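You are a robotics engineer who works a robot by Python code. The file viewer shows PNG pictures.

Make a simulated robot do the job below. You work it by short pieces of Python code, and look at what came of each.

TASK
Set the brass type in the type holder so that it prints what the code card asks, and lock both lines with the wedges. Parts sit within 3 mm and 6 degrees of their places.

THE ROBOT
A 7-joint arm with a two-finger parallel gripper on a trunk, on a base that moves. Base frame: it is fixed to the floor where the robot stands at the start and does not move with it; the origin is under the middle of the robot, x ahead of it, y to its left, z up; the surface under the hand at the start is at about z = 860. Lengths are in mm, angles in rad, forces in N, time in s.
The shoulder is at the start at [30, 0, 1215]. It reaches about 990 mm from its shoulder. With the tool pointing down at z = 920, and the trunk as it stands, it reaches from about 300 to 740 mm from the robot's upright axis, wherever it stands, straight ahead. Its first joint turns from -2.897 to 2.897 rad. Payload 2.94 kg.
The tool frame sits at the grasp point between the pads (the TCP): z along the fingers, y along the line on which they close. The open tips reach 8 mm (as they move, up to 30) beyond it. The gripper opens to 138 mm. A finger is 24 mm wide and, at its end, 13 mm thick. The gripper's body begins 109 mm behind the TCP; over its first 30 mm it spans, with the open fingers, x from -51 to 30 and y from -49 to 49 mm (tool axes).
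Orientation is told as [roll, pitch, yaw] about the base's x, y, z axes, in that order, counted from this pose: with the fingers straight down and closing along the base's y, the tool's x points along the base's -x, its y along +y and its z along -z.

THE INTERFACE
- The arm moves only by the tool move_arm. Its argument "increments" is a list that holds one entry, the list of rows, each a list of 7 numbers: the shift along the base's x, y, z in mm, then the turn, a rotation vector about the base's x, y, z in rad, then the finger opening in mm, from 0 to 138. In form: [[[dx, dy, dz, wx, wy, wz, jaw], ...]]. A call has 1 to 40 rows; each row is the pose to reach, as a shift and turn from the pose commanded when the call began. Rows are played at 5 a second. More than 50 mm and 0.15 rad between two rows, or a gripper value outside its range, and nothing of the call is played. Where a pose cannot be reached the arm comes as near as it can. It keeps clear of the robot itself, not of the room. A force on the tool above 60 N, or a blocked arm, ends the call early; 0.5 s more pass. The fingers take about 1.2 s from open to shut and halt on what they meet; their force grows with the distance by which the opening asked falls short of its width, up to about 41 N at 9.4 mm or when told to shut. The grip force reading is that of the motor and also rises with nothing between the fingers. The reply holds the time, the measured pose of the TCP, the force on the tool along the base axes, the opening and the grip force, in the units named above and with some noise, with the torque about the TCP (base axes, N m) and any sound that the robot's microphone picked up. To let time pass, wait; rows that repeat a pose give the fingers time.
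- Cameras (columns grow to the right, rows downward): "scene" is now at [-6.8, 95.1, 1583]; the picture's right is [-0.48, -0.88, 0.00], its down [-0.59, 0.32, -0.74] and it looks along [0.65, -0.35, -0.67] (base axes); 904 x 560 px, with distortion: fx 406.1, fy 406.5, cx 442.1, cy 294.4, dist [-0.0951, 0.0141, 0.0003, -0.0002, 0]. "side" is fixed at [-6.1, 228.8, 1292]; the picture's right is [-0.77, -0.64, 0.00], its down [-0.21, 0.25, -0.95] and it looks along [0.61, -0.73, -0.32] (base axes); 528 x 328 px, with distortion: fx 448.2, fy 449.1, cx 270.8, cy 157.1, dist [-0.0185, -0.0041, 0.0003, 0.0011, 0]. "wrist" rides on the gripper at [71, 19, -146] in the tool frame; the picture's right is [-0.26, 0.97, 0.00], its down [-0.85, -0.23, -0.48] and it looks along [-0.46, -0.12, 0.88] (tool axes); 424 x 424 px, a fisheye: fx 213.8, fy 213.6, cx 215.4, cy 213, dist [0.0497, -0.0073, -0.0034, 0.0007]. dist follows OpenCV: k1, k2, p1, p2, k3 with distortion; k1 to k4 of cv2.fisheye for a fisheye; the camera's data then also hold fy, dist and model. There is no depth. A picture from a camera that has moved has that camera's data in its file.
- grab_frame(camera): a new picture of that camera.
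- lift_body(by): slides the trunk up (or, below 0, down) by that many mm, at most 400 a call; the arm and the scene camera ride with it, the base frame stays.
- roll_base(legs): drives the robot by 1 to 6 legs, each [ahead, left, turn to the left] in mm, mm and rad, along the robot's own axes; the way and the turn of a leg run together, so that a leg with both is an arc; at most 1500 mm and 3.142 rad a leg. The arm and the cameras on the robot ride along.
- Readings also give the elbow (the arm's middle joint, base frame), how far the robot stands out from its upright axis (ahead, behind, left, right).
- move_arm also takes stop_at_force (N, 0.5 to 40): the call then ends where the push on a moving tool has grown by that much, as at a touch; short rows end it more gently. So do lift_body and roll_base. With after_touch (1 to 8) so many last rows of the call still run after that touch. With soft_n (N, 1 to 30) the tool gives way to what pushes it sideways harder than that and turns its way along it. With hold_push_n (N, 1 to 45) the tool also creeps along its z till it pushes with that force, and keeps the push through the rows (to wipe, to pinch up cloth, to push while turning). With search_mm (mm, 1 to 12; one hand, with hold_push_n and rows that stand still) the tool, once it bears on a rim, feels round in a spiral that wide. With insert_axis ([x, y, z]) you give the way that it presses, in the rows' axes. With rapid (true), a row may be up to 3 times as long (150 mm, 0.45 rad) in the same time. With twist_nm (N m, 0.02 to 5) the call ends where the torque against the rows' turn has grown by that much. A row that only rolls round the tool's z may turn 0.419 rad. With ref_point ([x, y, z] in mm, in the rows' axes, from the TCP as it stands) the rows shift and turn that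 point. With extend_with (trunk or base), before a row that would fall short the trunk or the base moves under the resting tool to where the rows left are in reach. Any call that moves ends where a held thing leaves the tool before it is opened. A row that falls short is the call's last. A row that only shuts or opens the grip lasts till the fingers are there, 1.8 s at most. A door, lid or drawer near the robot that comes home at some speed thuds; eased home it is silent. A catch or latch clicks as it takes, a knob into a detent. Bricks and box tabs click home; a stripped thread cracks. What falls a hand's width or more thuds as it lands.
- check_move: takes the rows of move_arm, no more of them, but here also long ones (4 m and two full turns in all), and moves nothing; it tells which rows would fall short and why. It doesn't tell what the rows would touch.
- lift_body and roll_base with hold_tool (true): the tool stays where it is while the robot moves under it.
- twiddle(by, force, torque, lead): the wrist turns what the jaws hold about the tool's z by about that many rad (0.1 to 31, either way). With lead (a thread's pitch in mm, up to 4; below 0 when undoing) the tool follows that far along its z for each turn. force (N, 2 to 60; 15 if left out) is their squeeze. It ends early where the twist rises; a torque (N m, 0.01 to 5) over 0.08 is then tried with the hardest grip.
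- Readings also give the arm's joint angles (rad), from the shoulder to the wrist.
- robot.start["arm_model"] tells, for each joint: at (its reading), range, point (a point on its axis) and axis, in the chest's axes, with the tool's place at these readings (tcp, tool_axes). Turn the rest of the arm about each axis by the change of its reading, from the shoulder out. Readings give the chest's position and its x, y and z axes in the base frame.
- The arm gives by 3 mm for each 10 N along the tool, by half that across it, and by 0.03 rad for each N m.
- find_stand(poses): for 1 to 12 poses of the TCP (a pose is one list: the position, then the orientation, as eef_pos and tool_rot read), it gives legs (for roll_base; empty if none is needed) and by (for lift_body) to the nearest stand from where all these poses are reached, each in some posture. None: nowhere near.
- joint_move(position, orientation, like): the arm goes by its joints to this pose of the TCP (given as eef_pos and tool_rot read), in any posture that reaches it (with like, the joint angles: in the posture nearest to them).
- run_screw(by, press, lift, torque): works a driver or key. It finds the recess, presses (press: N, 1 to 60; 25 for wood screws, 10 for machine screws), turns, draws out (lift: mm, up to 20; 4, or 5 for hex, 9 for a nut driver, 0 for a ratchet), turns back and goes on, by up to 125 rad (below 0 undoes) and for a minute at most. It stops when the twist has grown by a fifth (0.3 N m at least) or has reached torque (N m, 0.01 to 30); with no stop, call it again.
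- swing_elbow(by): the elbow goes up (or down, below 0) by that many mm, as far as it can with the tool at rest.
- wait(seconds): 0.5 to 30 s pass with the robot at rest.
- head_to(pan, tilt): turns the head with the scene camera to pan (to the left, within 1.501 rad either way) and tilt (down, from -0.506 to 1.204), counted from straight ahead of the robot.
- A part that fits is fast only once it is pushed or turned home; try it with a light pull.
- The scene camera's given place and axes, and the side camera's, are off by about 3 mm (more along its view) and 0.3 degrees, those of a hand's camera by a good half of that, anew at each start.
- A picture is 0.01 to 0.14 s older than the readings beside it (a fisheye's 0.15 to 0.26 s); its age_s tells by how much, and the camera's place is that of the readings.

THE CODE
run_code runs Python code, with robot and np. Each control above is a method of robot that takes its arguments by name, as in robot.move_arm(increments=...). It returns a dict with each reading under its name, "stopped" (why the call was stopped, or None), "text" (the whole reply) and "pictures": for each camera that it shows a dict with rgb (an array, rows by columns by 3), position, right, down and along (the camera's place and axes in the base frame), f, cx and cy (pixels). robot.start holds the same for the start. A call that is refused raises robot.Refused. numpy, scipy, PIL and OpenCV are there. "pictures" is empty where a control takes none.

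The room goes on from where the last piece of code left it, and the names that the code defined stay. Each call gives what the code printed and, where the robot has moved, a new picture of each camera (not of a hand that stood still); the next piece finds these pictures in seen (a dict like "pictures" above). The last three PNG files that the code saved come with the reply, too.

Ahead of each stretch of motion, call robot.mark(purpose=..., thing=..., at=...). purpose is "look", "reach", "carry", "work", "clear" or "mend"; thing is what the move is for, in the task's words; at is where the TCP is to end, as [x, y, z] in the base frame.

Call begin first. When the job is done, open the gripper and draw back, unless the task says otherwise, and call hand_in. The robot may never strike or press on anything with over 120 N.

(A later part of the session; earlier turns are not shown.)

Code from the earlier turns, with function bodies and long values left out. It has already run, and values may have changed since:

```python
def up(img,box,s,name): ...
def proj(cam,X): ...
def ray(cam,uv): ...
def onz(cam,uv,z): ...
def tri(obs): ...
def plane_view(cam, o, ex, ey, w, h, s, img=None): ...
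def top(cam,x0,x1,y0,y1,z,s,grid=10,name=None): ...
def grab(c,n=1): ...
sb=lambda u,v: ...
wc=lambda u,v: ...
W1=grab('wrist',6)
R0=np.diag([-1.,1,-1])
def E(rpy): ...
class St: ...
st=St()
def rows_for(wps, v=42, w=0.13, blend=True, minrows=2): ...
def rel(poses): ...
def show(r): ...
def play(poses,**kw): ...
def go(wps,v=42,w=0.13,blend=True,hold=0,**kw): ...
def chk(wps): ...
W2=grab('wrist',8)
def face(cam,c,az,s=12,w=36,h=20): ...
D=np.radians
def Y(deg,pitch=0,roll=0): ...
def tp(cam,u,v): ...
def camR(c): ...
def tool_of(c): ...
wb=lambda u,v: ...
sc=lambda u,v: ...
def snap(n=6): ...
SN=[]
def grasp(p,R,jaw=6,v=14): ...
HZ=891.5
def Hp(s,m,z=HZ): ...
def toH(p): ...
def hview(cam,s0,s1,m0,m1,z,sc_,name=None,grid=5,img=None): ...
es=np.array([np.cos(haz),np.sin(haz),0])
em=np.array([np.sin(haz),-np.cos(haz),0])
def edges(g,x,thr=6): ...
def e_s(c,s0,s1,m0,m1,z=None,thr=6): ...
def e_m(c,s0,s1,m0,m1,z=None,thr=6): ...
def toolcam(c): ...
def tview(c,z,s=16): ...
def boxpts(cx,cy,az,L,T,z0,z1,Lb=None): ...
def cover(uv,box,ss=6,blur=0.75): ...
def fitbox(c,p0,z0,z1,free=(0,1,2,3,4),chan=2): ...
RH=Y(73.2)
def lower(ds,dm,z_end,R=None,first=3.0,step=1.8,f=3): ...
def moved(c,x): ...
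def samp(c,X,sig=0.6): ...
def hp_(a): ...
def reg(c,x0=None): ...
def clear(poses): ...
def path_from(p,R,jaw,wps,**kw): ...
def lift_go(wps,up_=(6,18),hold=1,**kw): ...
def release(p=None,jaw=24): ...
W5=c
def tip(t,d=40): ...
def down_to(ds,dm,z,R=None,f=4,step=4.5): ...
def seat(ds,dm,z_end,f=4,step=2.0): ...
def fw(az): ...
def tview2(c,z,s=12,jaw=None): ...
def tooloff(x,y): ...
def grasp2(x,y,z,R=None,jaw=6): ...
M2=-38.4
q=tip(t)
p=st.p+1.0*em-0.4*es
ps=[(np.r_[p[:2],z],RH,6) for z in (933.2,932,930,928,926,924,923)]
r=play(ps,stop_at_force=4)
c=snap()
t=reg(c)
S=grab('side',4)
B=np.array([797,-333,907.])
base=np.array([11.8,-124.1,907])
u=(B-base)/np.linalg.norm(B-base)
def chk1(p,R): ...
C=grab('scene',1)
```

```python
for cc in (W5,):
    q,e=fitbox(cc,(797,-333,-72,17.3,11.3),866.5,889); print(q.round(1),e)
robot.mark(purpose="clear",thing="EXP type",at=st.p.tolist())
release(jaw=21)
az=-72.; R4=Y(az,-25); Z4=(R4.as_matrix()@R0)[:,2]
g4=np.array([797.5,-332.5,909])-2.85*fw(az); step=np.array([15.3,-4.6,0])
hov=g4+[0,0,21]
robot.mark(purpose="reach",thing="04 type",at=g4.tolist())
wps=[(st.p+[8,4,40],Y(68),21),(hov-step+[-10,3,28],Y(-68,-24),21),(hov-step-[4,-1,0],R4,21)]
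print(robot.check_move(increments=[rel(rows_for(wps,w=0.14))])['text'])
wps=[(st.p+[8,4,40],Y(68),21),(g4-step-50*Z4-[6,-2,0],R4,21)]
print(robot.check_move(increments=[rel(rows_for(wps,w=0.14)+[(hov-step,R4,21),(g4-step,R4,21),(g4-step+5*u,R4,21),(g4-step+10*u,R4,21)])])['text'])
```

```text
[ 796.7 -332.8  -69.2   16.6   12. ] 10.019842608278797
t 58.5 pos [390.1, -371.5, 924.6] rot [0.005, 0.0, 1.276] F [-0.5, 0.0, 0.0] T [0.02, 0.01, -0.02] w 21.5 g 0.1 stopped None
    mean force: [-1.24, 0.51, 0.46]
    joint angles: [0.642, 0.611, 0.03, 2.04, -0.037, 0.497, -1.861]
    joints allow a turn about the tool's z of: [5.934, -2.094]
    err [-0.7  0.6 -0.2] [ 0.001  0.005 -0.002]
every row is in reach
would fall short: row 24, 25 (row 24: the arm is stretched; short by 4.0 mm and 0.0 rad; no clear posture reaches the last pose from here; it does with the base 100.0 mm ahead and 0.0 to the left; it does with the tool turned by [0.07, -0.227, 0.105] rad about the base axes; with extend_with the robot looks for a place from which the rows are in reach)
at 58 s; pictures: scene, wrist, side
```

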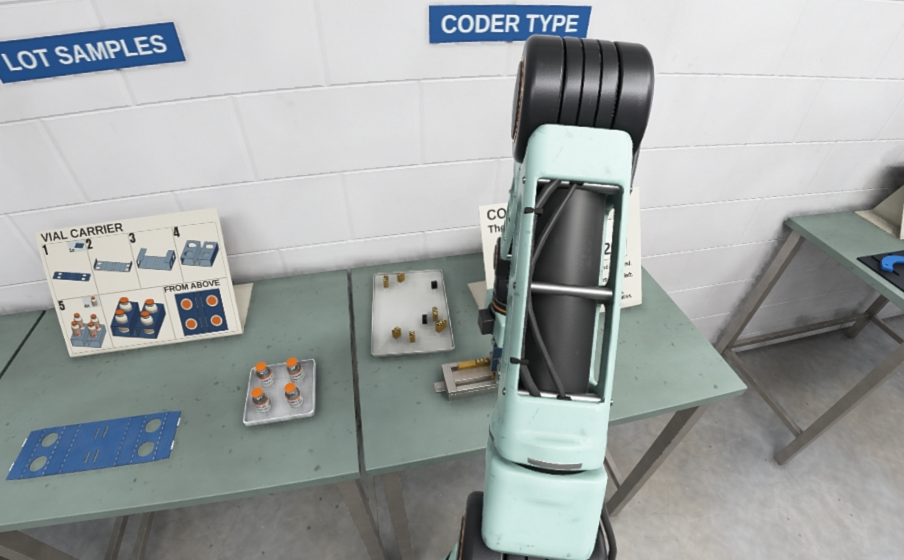

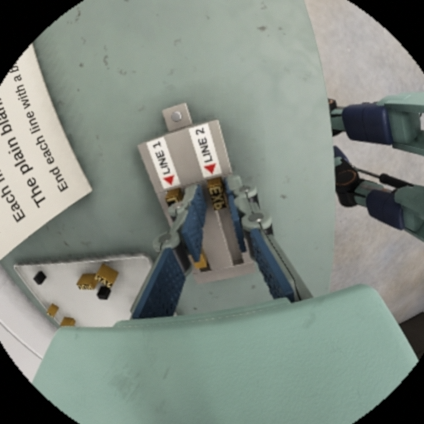

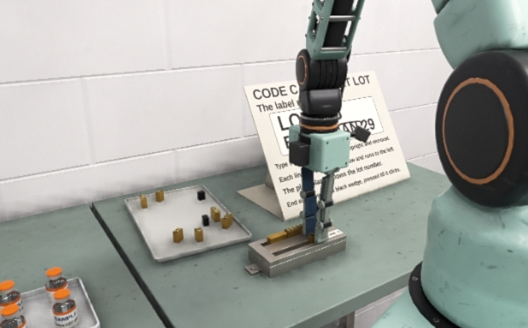

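```python
az=-70.5; R4=Y(az,-29); Z4=(R4.as_matrix()@R0)[:,2]
g4=np.array([797.5,-332.3,908.8])-3.9*fw(az); hov=g4+[0,0,21]
wps=[(st.p+[8,4,42],Y(68),21),(hov-step-30*Z4+[-8,2,0],Y(-67,-28),21),(hov-step,R4,21)]
print(robot.check_move(increments=[rel(rows_for(wps,w=0.14)+[(g4-step,R4,21),(g4-step+5*u,R4,21)])])['text'])
r=lift_go(wps,w=0.14,hold=0)
b0=np.array(r['chest position'])
r=robot.roll_base(legs=[[15.3,-4.6,0]]); st.r=r; show(r); print(np.array(r['chest position'])-b0)
st.p=st.p+step
c=snap()
top(c,765,835,-370,-275,889,12,10,'a.png')
q,e=fitbox(c,(797,-333,-72,17.3,11.3),866.5,889,free=(0,1,2)); print(q.round(1),e)
S=grab('side',4); up(S['rgb'],(90,120,220,240),8,'c.png')
```

```text
every row is in reach
card clearance cam, body [201.  47.]
t 63.6 pos [780.8, -324.1, 929.6] rot [0.005, -0.504, -1.23] F [0.3, 0.3, 0.1] T [-0.01, 0.01, -0.01] w 21.5 g 0.0 stopped None
    joint angles: [-0.12, 1.464, -0.932, 0.581, 0.522, 1.035, 1.051]
    joints allow a turn about the tool's z of: [1.92, -4.189]
    err [-0.1 -0.1 -0.2] [ 0.003 -0.003  0.003]
t 64.6 pos [796.0, -328.8, 928.2] rot [0.005, -0.504, -1.23] F [-0.2, -0.5, -0.6] T [0.01, 0.03, 0.0] w 21.5 g 0.1 stopped None
    joint angles: [-0.124, 1.464, -0.93, 0.59, 0.522, 1.03, 1.049]
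[16.1 -5.8  0.8]
cam-derived tcp [ 796.7 -327.7  928. ] [ 0.007 -0.502 -1.234]
[ 796.2 -328.6  -72.3   17.3   11.3] 12.822785271008204
at 65 s; pictures: scene, wrist, side, a.png, c.png
```

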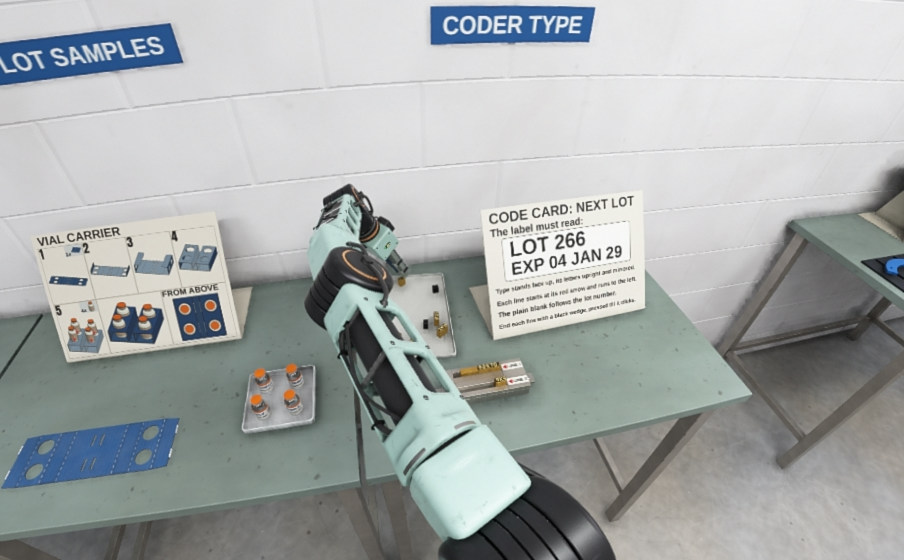

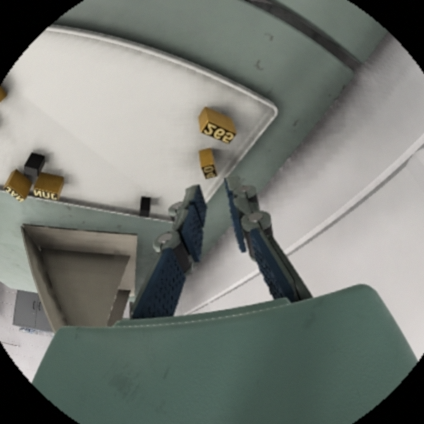

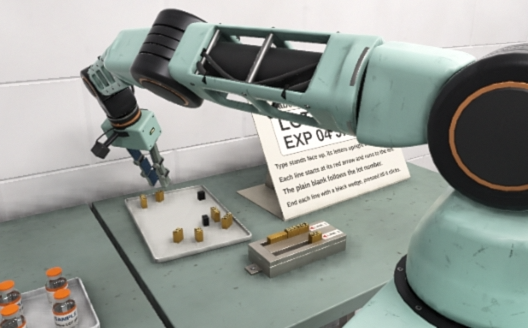

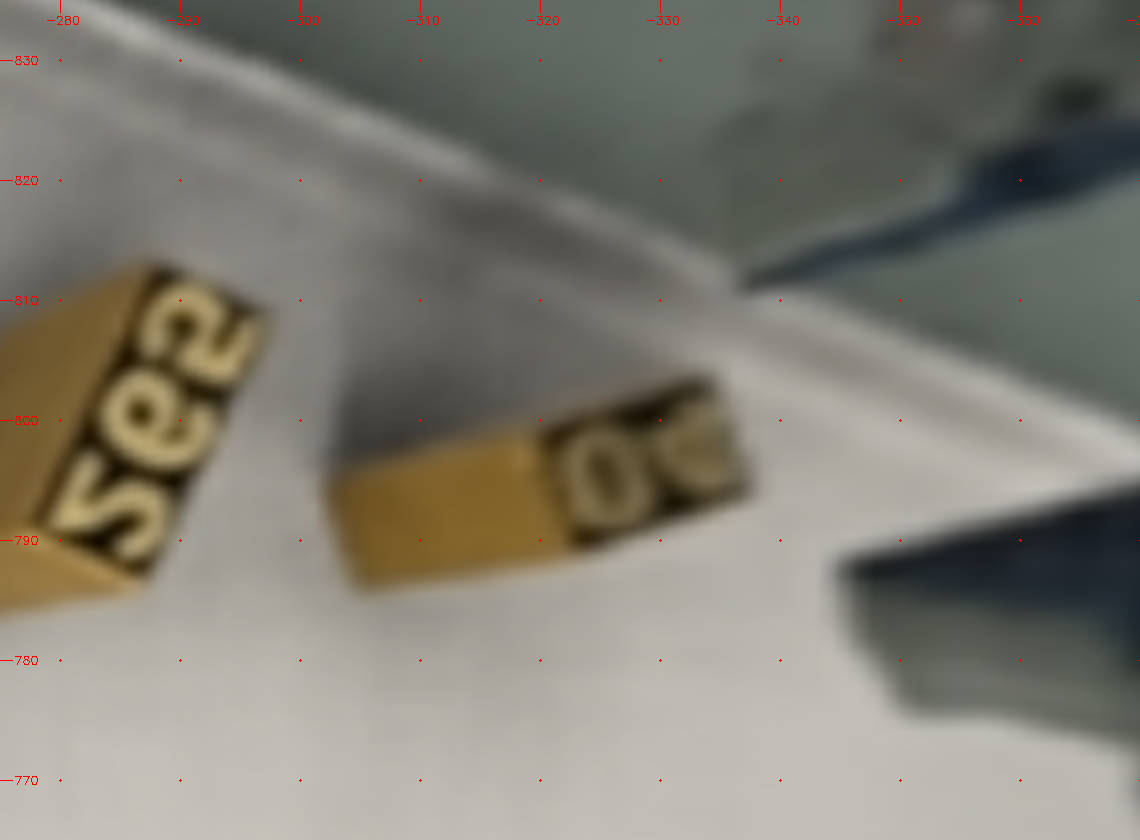

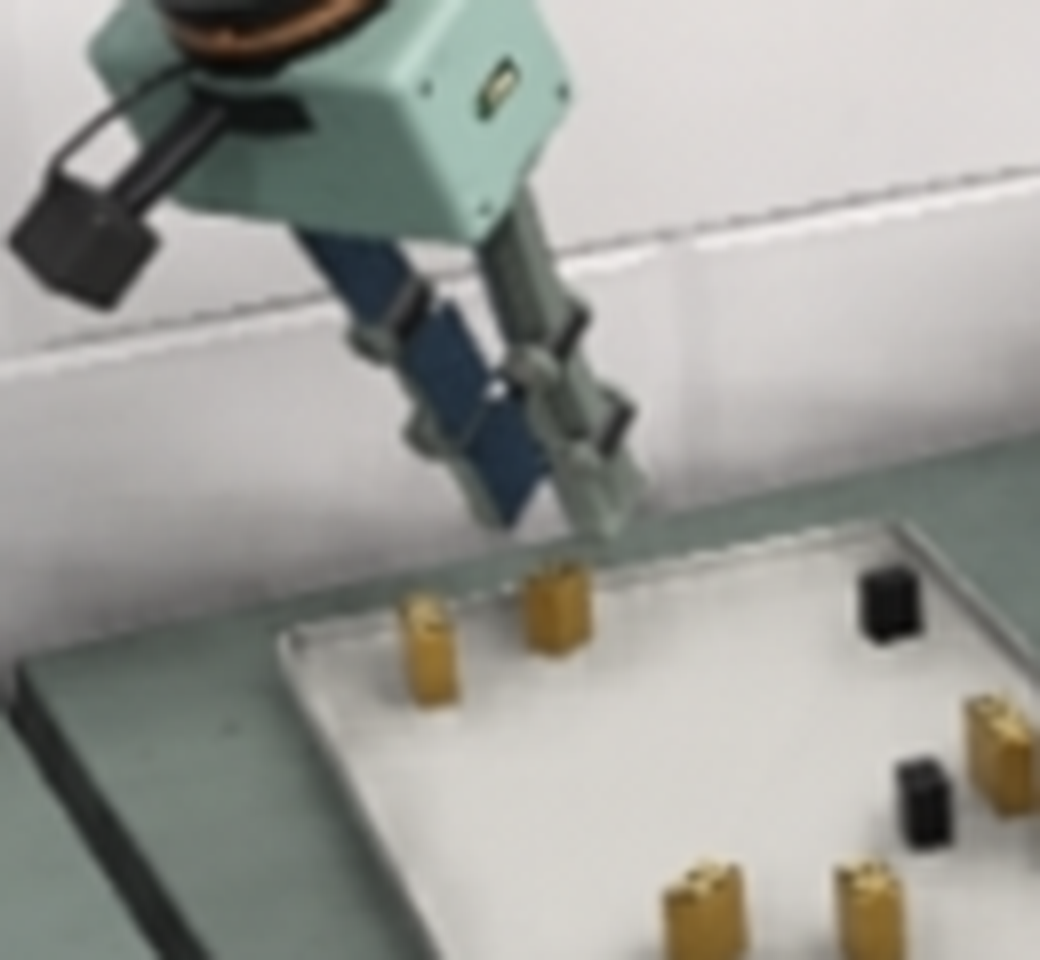

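```python
W6=c
objs={'04':(797,-333,-71,17,11.4,888.5),'265':(800.5,-291,-25,24.8,11.4,888.5),'w2':(728.5,-399,-105,14.6,10.7,885.5)}
for n,p in objs.items():
    for cc,l in ((W5,'W5'),(W2,'W2'),(SN[0],'W4')):
        if (n=='w2' and l=='W2') or (n!='w2' and l=='W4'): continue
        q,e=fitbox(cc,p[:5],866,p[5],free=(0,1,2)); print(n,l,q.round(1),round(e,1))
    for dz in (0,1.5,3):
        q,e=fitbox(moved(W6,[0,0,dz,0]),p[:5],866,p[5],free=(0,1,2)); print(n,'now dz',dz,q.round(1),round(e,1))
```

```text
04 W5 [ 796.8 -332.8  -67.7   17.    11.4] 11.1
04 W2 [ 796.7 -333.8  -71.2   17.    11.4] 8.3
04 now dz 0 [ 796.4 -329.2  -72.2   17.    11.4] 12.1
04 now dz 1.5 [ 796.6 -330.5  -71.9   17.    11.4] 12.0
04 now dz 3 [ 796.8 -331.9  -71.6   17.    11.4] 11.6
265 W5 [ 800.  -290.8  -25.2   24.8   11.4] 15.7
265 W2 [ 799.3 -291.4  -26.2   24.8   11.4] 8.2
265 now dz 0 [ 799.6 -287.6  -24.6   24.8   11.4] 11.4
265 now dz 1.5 [ 799.8 -288.5  -24.2   24.8   11.4] 13.1
265 now dz 3 [ 799.9 -289.2  -23.3   24.8   11.4] 15.2
w2 W5 [ 728.2 -399.5 -104.3   14.6   10.7] 6.6
w2 W4 [ 727.6 -398.1 -100.6   14.6   10.7] 11.5
w2 now dz 0 [ 728.9 -394.8 -104.5   14.6   10.7] 12.9
w2 now dz 1.5 [ 728.5 -396.6 -104.9   14.6   10.7] 12.6
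w2 now dz 3 [ 728.2 -398.4 -105.4   14.6   10.7] 11.9
at 65 s; pictures: none, as the robot has not moved
```

```python
p=st.p+[-0.7,0.5,0]; z0=st.p[2]; z=z0-21.3
ps=[(np.r_[p[:2],zz],R4,21) for zz in (z0-3,z0-11,z+2.5,z,z)]
r=play(ps+[(ps[-1][0],R4,6)]); c=snap(); G4=c
up(c['rgb'],(165,130,275,240),10,'b.png')
S=grab('side',4); up(S['rgb'],(125,160,195,220),14,'c.png')
```

```text
t 66.8 pos [795.1, -327.1, 907.3] rot [0.005, -0.504, -1.23] F [0.2, 0.9, -0.1] T [0.01, 0.01, -0.02] w 12.1 g 24.3 stopped None
    mean force: [0.13, 0.09, 0.0]
    joint angles: [-0.12, 1.494, -0.923, 0.585, 0.52, 1.005, 1.063]
    joints allow a turn about the tool's z of: [1.92, -4.363]
    err [-0.4  1.  -1.2] [ 0.003 -0.003  0.003]
cam-derived tcp [ 795.7 -329.   906.3] [ 0.008 -0.503 -1.233]
at 67 s; pictures: scene, wrist, side, b.png, c.png
```

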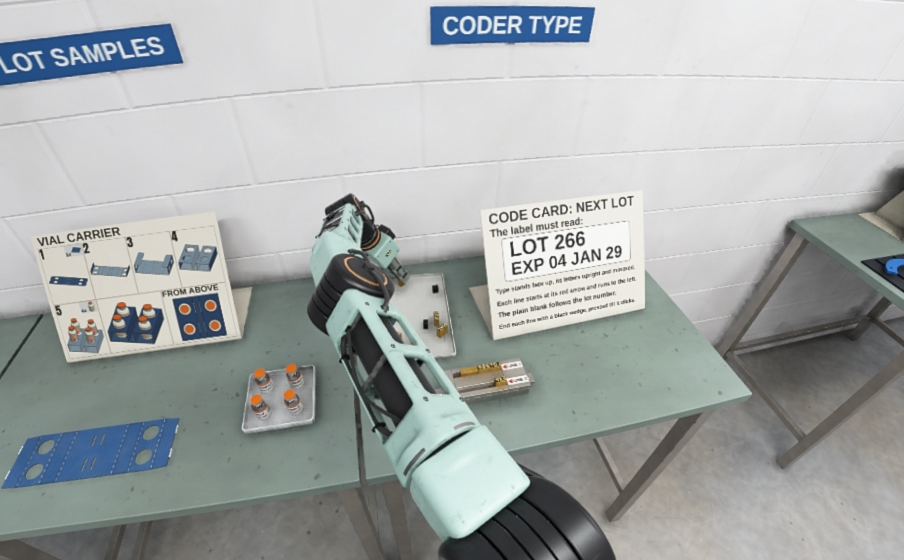

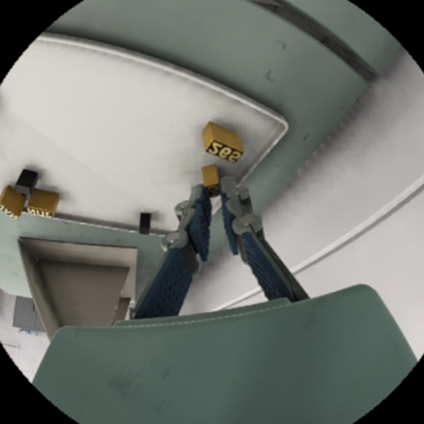

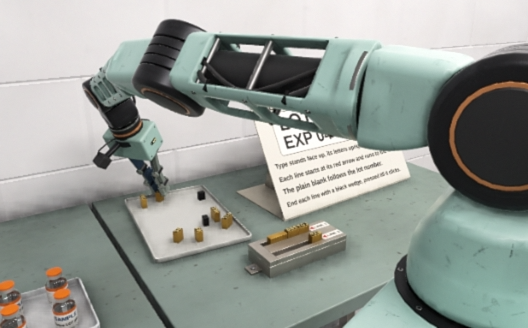

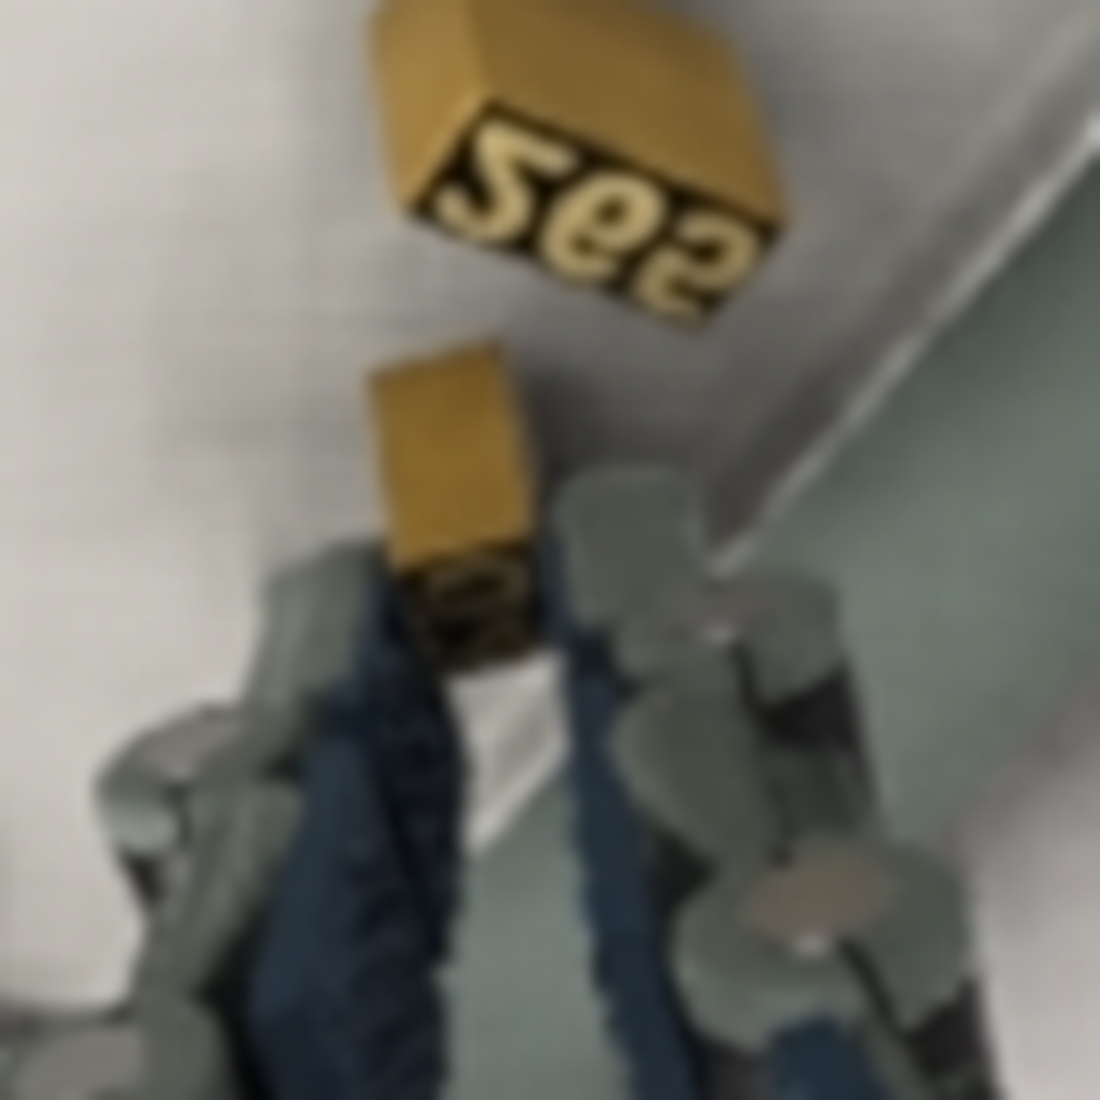

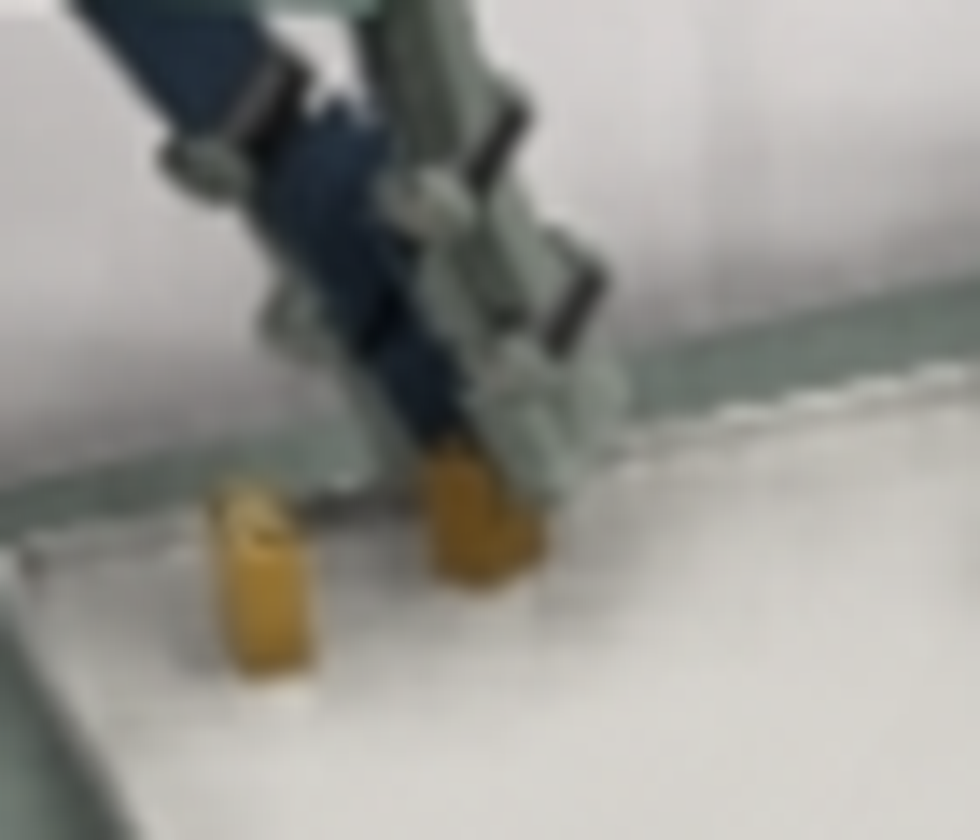

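```python
RH4=Y(73.2,-29)
wps=[(st.p+[-10,3,55],Y(-66,-29),6),(Hp(35,M2+5,975),Y(71,-29),6),(Hp(32.5,M2+0.5,954),RH4,6)]
chk(wps); clear(rows_for(wps))
robot.mark(purpose="carry",thing="04 type",at=Hp(29.3,M2+0.5,926).tolist())
r=lift_go(wps,w=0.14,hold=2)
c=snap(); t=reg(c)
hview(t,-50,95,-60,25,HZ,10,'a.png')
up(c['rgb'],(165,110,275,220),10,'b.png')
S=grab('side',4); up(S['rgb'],(270,190,350,265),13,'c.png')
```

```text
every row is in reach
card clearance cam, body [185.  53.]
card clearance cam, body [185.  54.]
t 71.9 pos [395.2, -351.9, 953.0] rot [0.006, -0.501, 1.276] F [0.6, -0.4, -0.8] T [-0.03, -0.01, -0.02] w 12.1 g 24.5 stopped None
    mean force: [0.09, 0.04, -1.25]
    joint angles: [1.471, 0.86, 0.791, 1.925, -0.192, 0.822, -1.934]
    joints allow a turn about the tool's z of: [5.934, -1.745]
    err [-0.   0.7 -1. ] [-0.003  0.007  0.001]
cam-derived tcp [ 395.6 -352.   952.9] [ 0.008 -0.5    1.273]
reg [-0.6  -0.85 -0.44 -0.13] rms 0.044 TCP in holder [ 32.53 -38.56 952.42] at 40: [ 51.7  -38.75 917.32] yaw 72.85
at 72 s; pictures: scene, wrist, side, a.png, b.png, c.png
```

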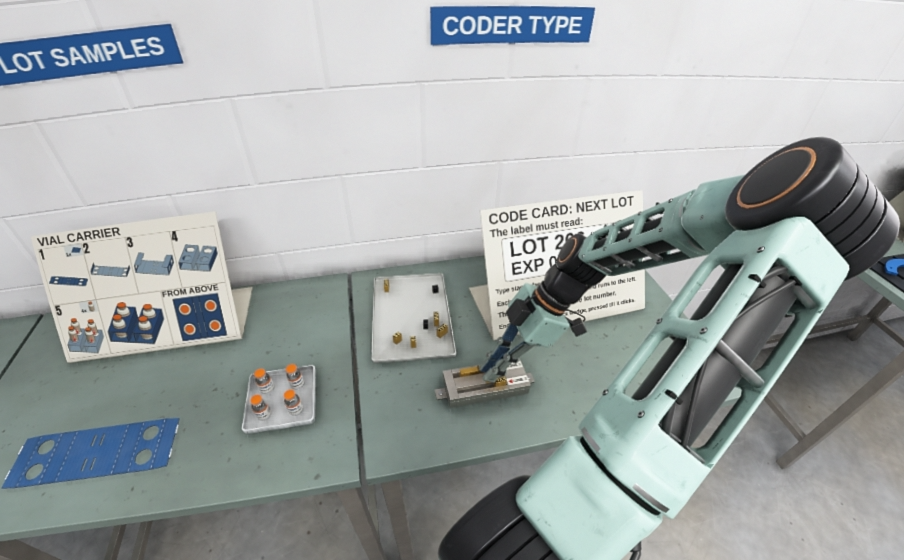

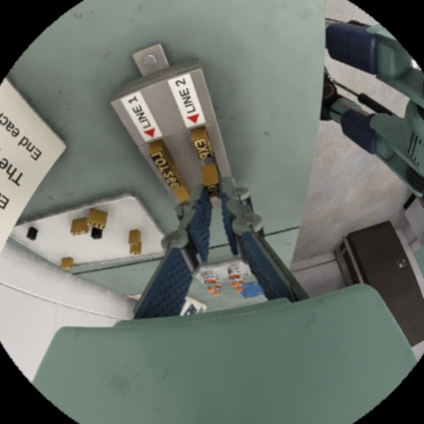

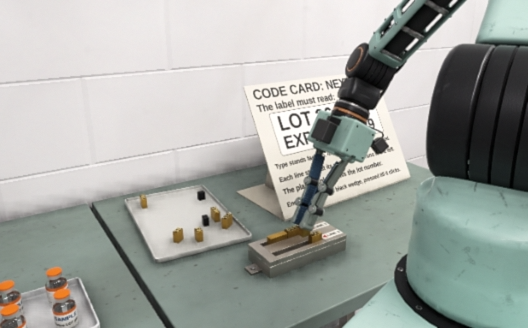

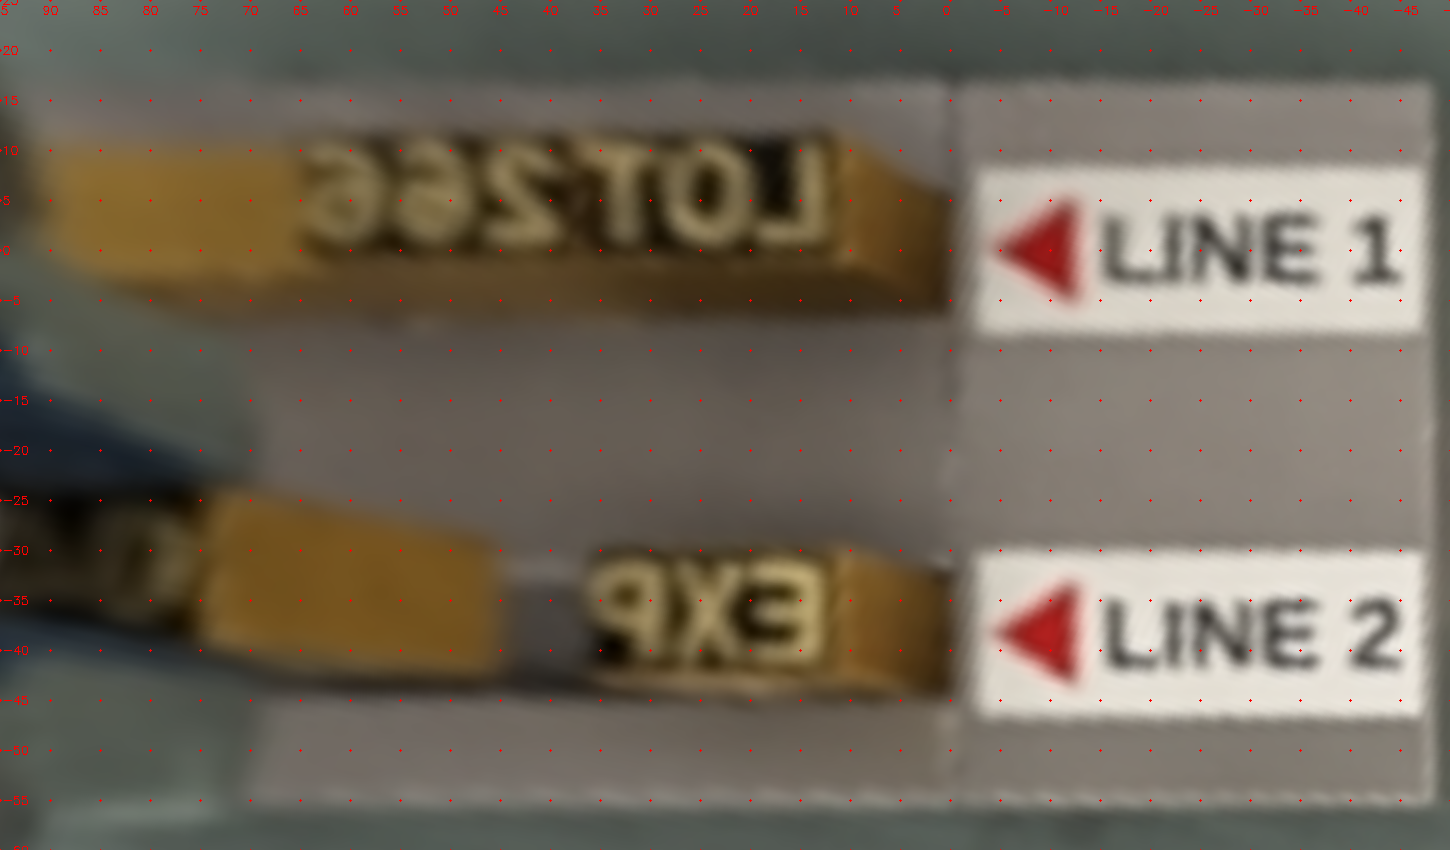

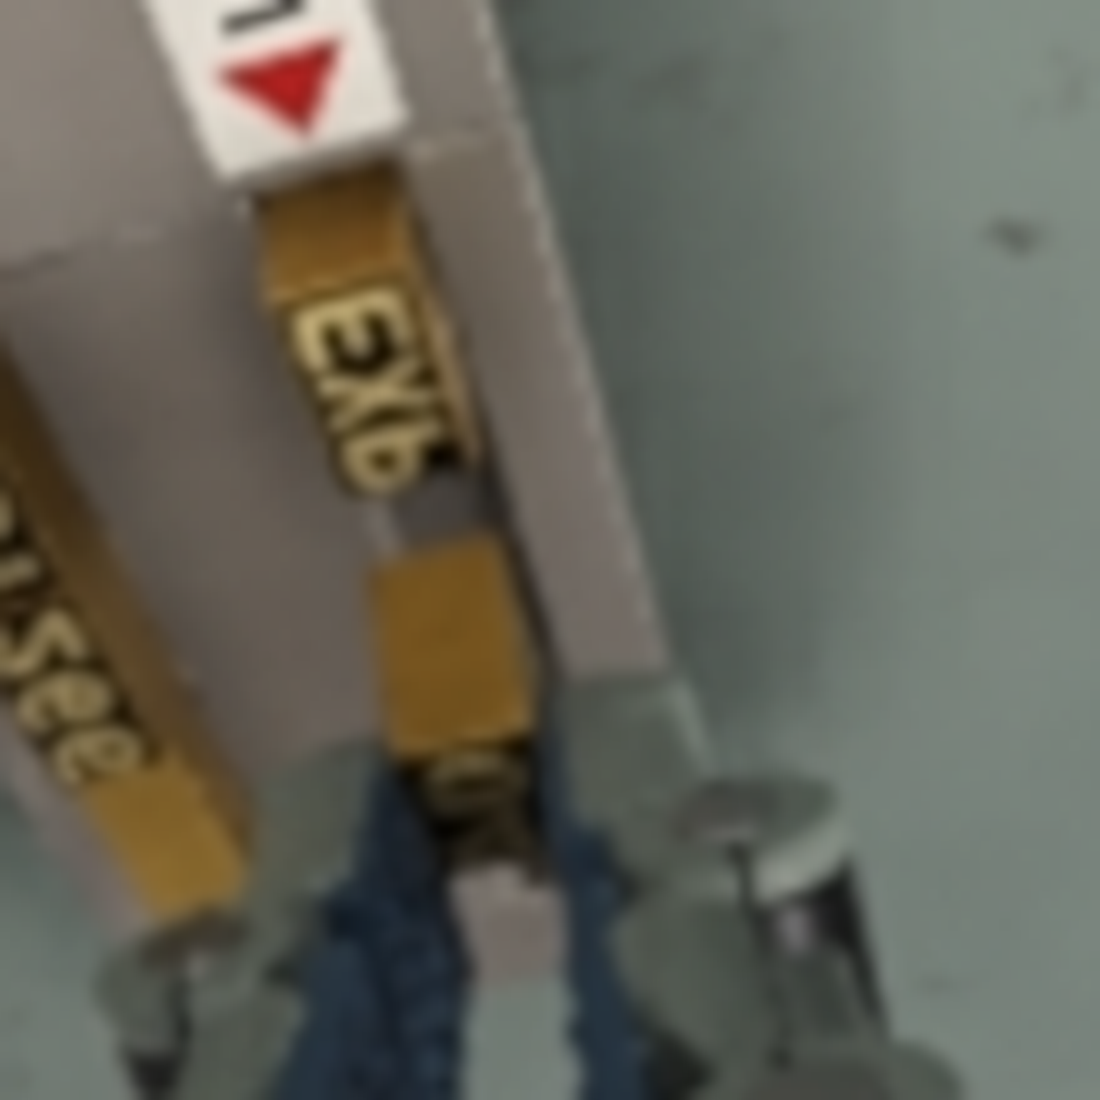

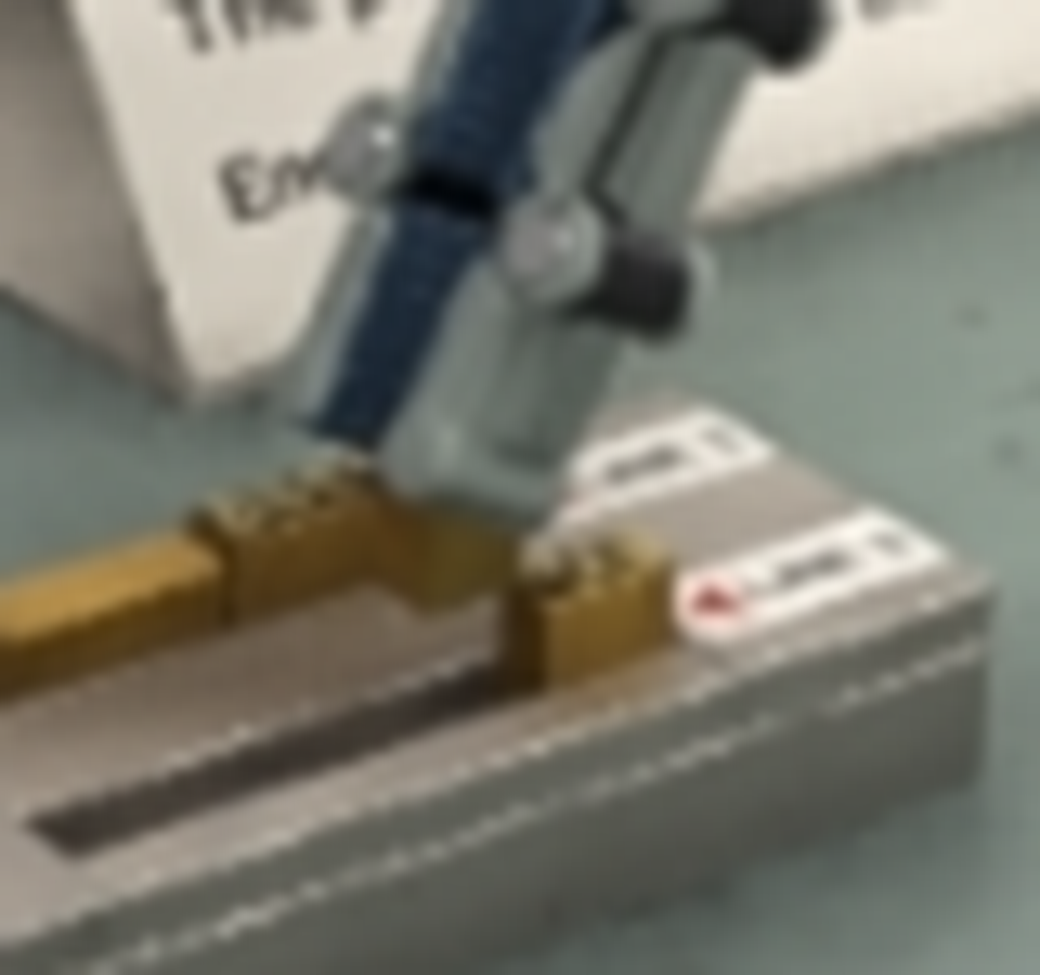

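```python
T4a=t
r=down_to(-2.2,0,938.5)
c=snap(); t=reg(c); print(toH(t['position']))
hview(t,-50,95,-60,25,HZ,10,'a.png')
S=grab('side',4); up(S['rgb'],(270,190,350,265),13,'c.png')
```

```text
t 73.1 pos [396.0, -354.9, 936.4] rot [0.006, -0.504, 1.274] F [0.6, -0.7, -0.7] T [0.0, -0.01, -0.03] w 12.1 g 23.3 stopped None
    joint angles: [1.461, 0.892, 0.768, 1.918, -0.208, 0.798, -1.939]
    joints allow a turn about the tool's z of: [5.934, -1.745]
    err [ 1.4 -0.2 -2.1] [-0.001  0.006 -0.001]
cam-derived tcp [ 395.  -353.7  937.9] [ 0.01  -0.503  1.269]
reg [-0.9  -1.33  1.14 -0.03] rms 0.047 TCP in holder [ 30.48 -39.09 938.99] at 40: [ 49.76 -39.34 903.95] yaw 72.71
[-102.04496836  -57.72660622 1032.83854037]
at 73 s; pictures: scene, wrist, side, a.png, c.png
```

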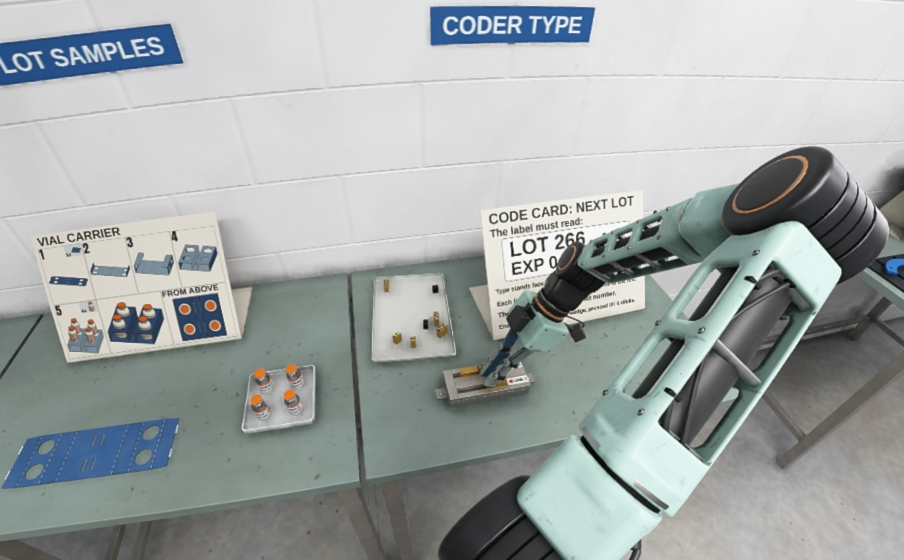

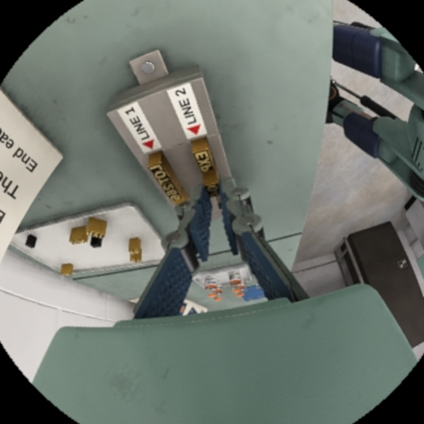

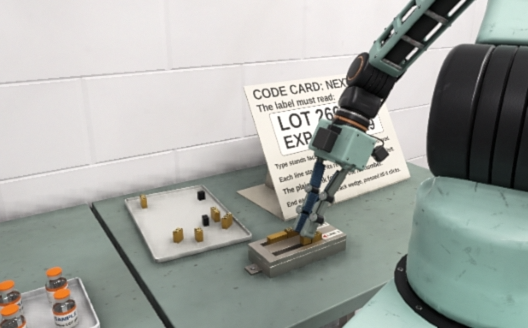

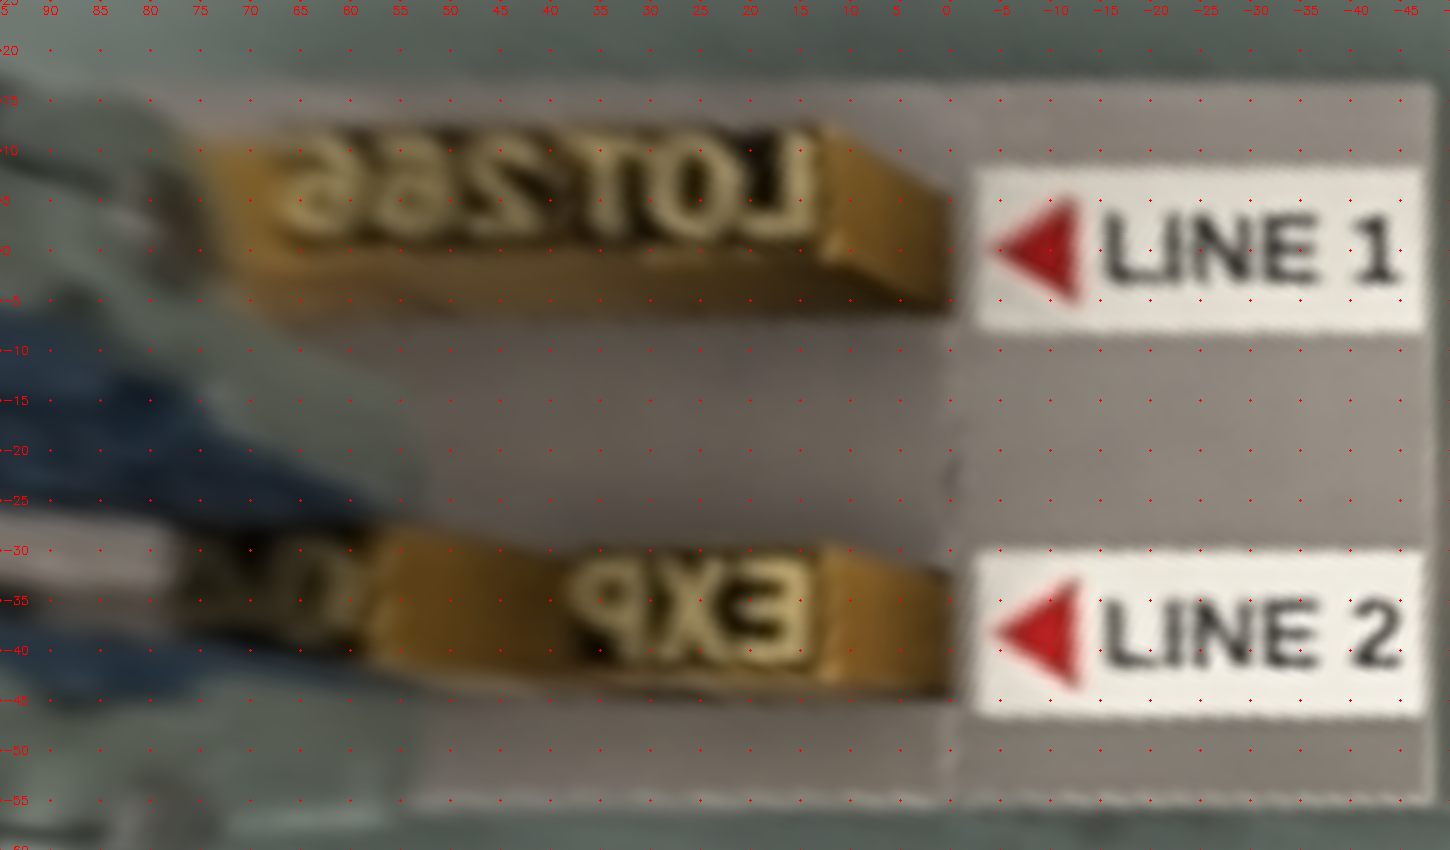

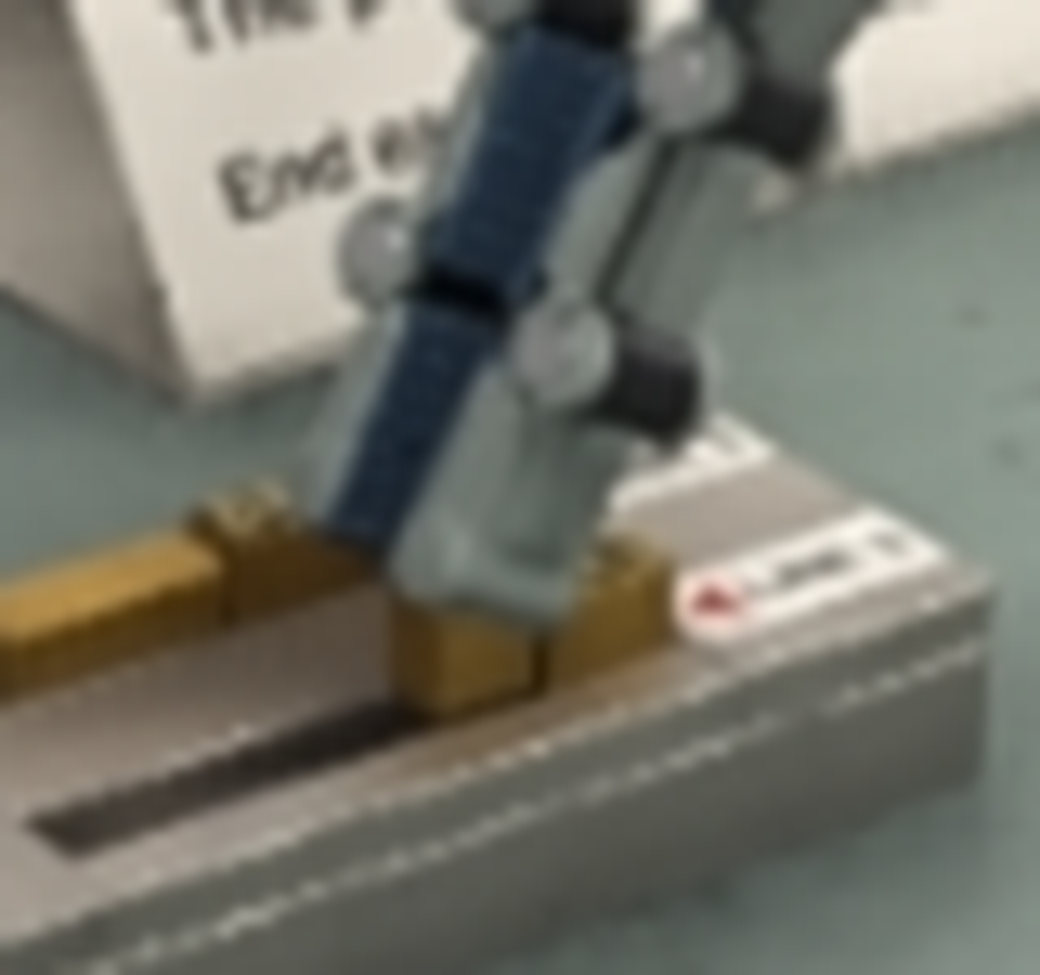

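```python
r=seat(-1.2,0.5,924.0,f=5)
c=snap(); t=reg(c); print(toH(t['position']))
hview(t,-20,75,-60,25,906,12,'a.png')
S=grab('side',4); up(S['rgb'],(270,190,350,265),13,'c.png')
```

```text
t 75.5 pos [394.2, -356.6, 926.8] rot [0.006, -0.504, 1.274] F [-0.1, -0.5, 1.2] T [0.03, -0.01, 0.0] w 12.1 g 24.1 stopped stopped in row 9: the force on the tool changed by as much as was asked; the commanded pose now lies on the row's line, as far along as the tool got
    joint angles: [1.452, 0.916, 0.752, 1.909, -0.22, 0.782, -1.943]
    joints allow a turn about the tool's z of: [5.934, -1.745]
    stopped in row 9: the force on the tool changed by as much as was asked; the commanded pose now lies on the row's line, as far along as the tool got
cam-derived tcp [ 394.1 -355.9  926.3] [ 0.008 -0.503  1.271]
reg [-0.69 -0.79 -0.75 -0.14] rms 0.048 TCP in holder [ 28.28 -38.8  925.5 ] at 40: [ 47.55 -38.97 890.45] yaw 72.75
[-104.20826744  -57.65286737 1019.35085343]
at 76 s; pictures: scene, wrist, side, a.png, c.png
```

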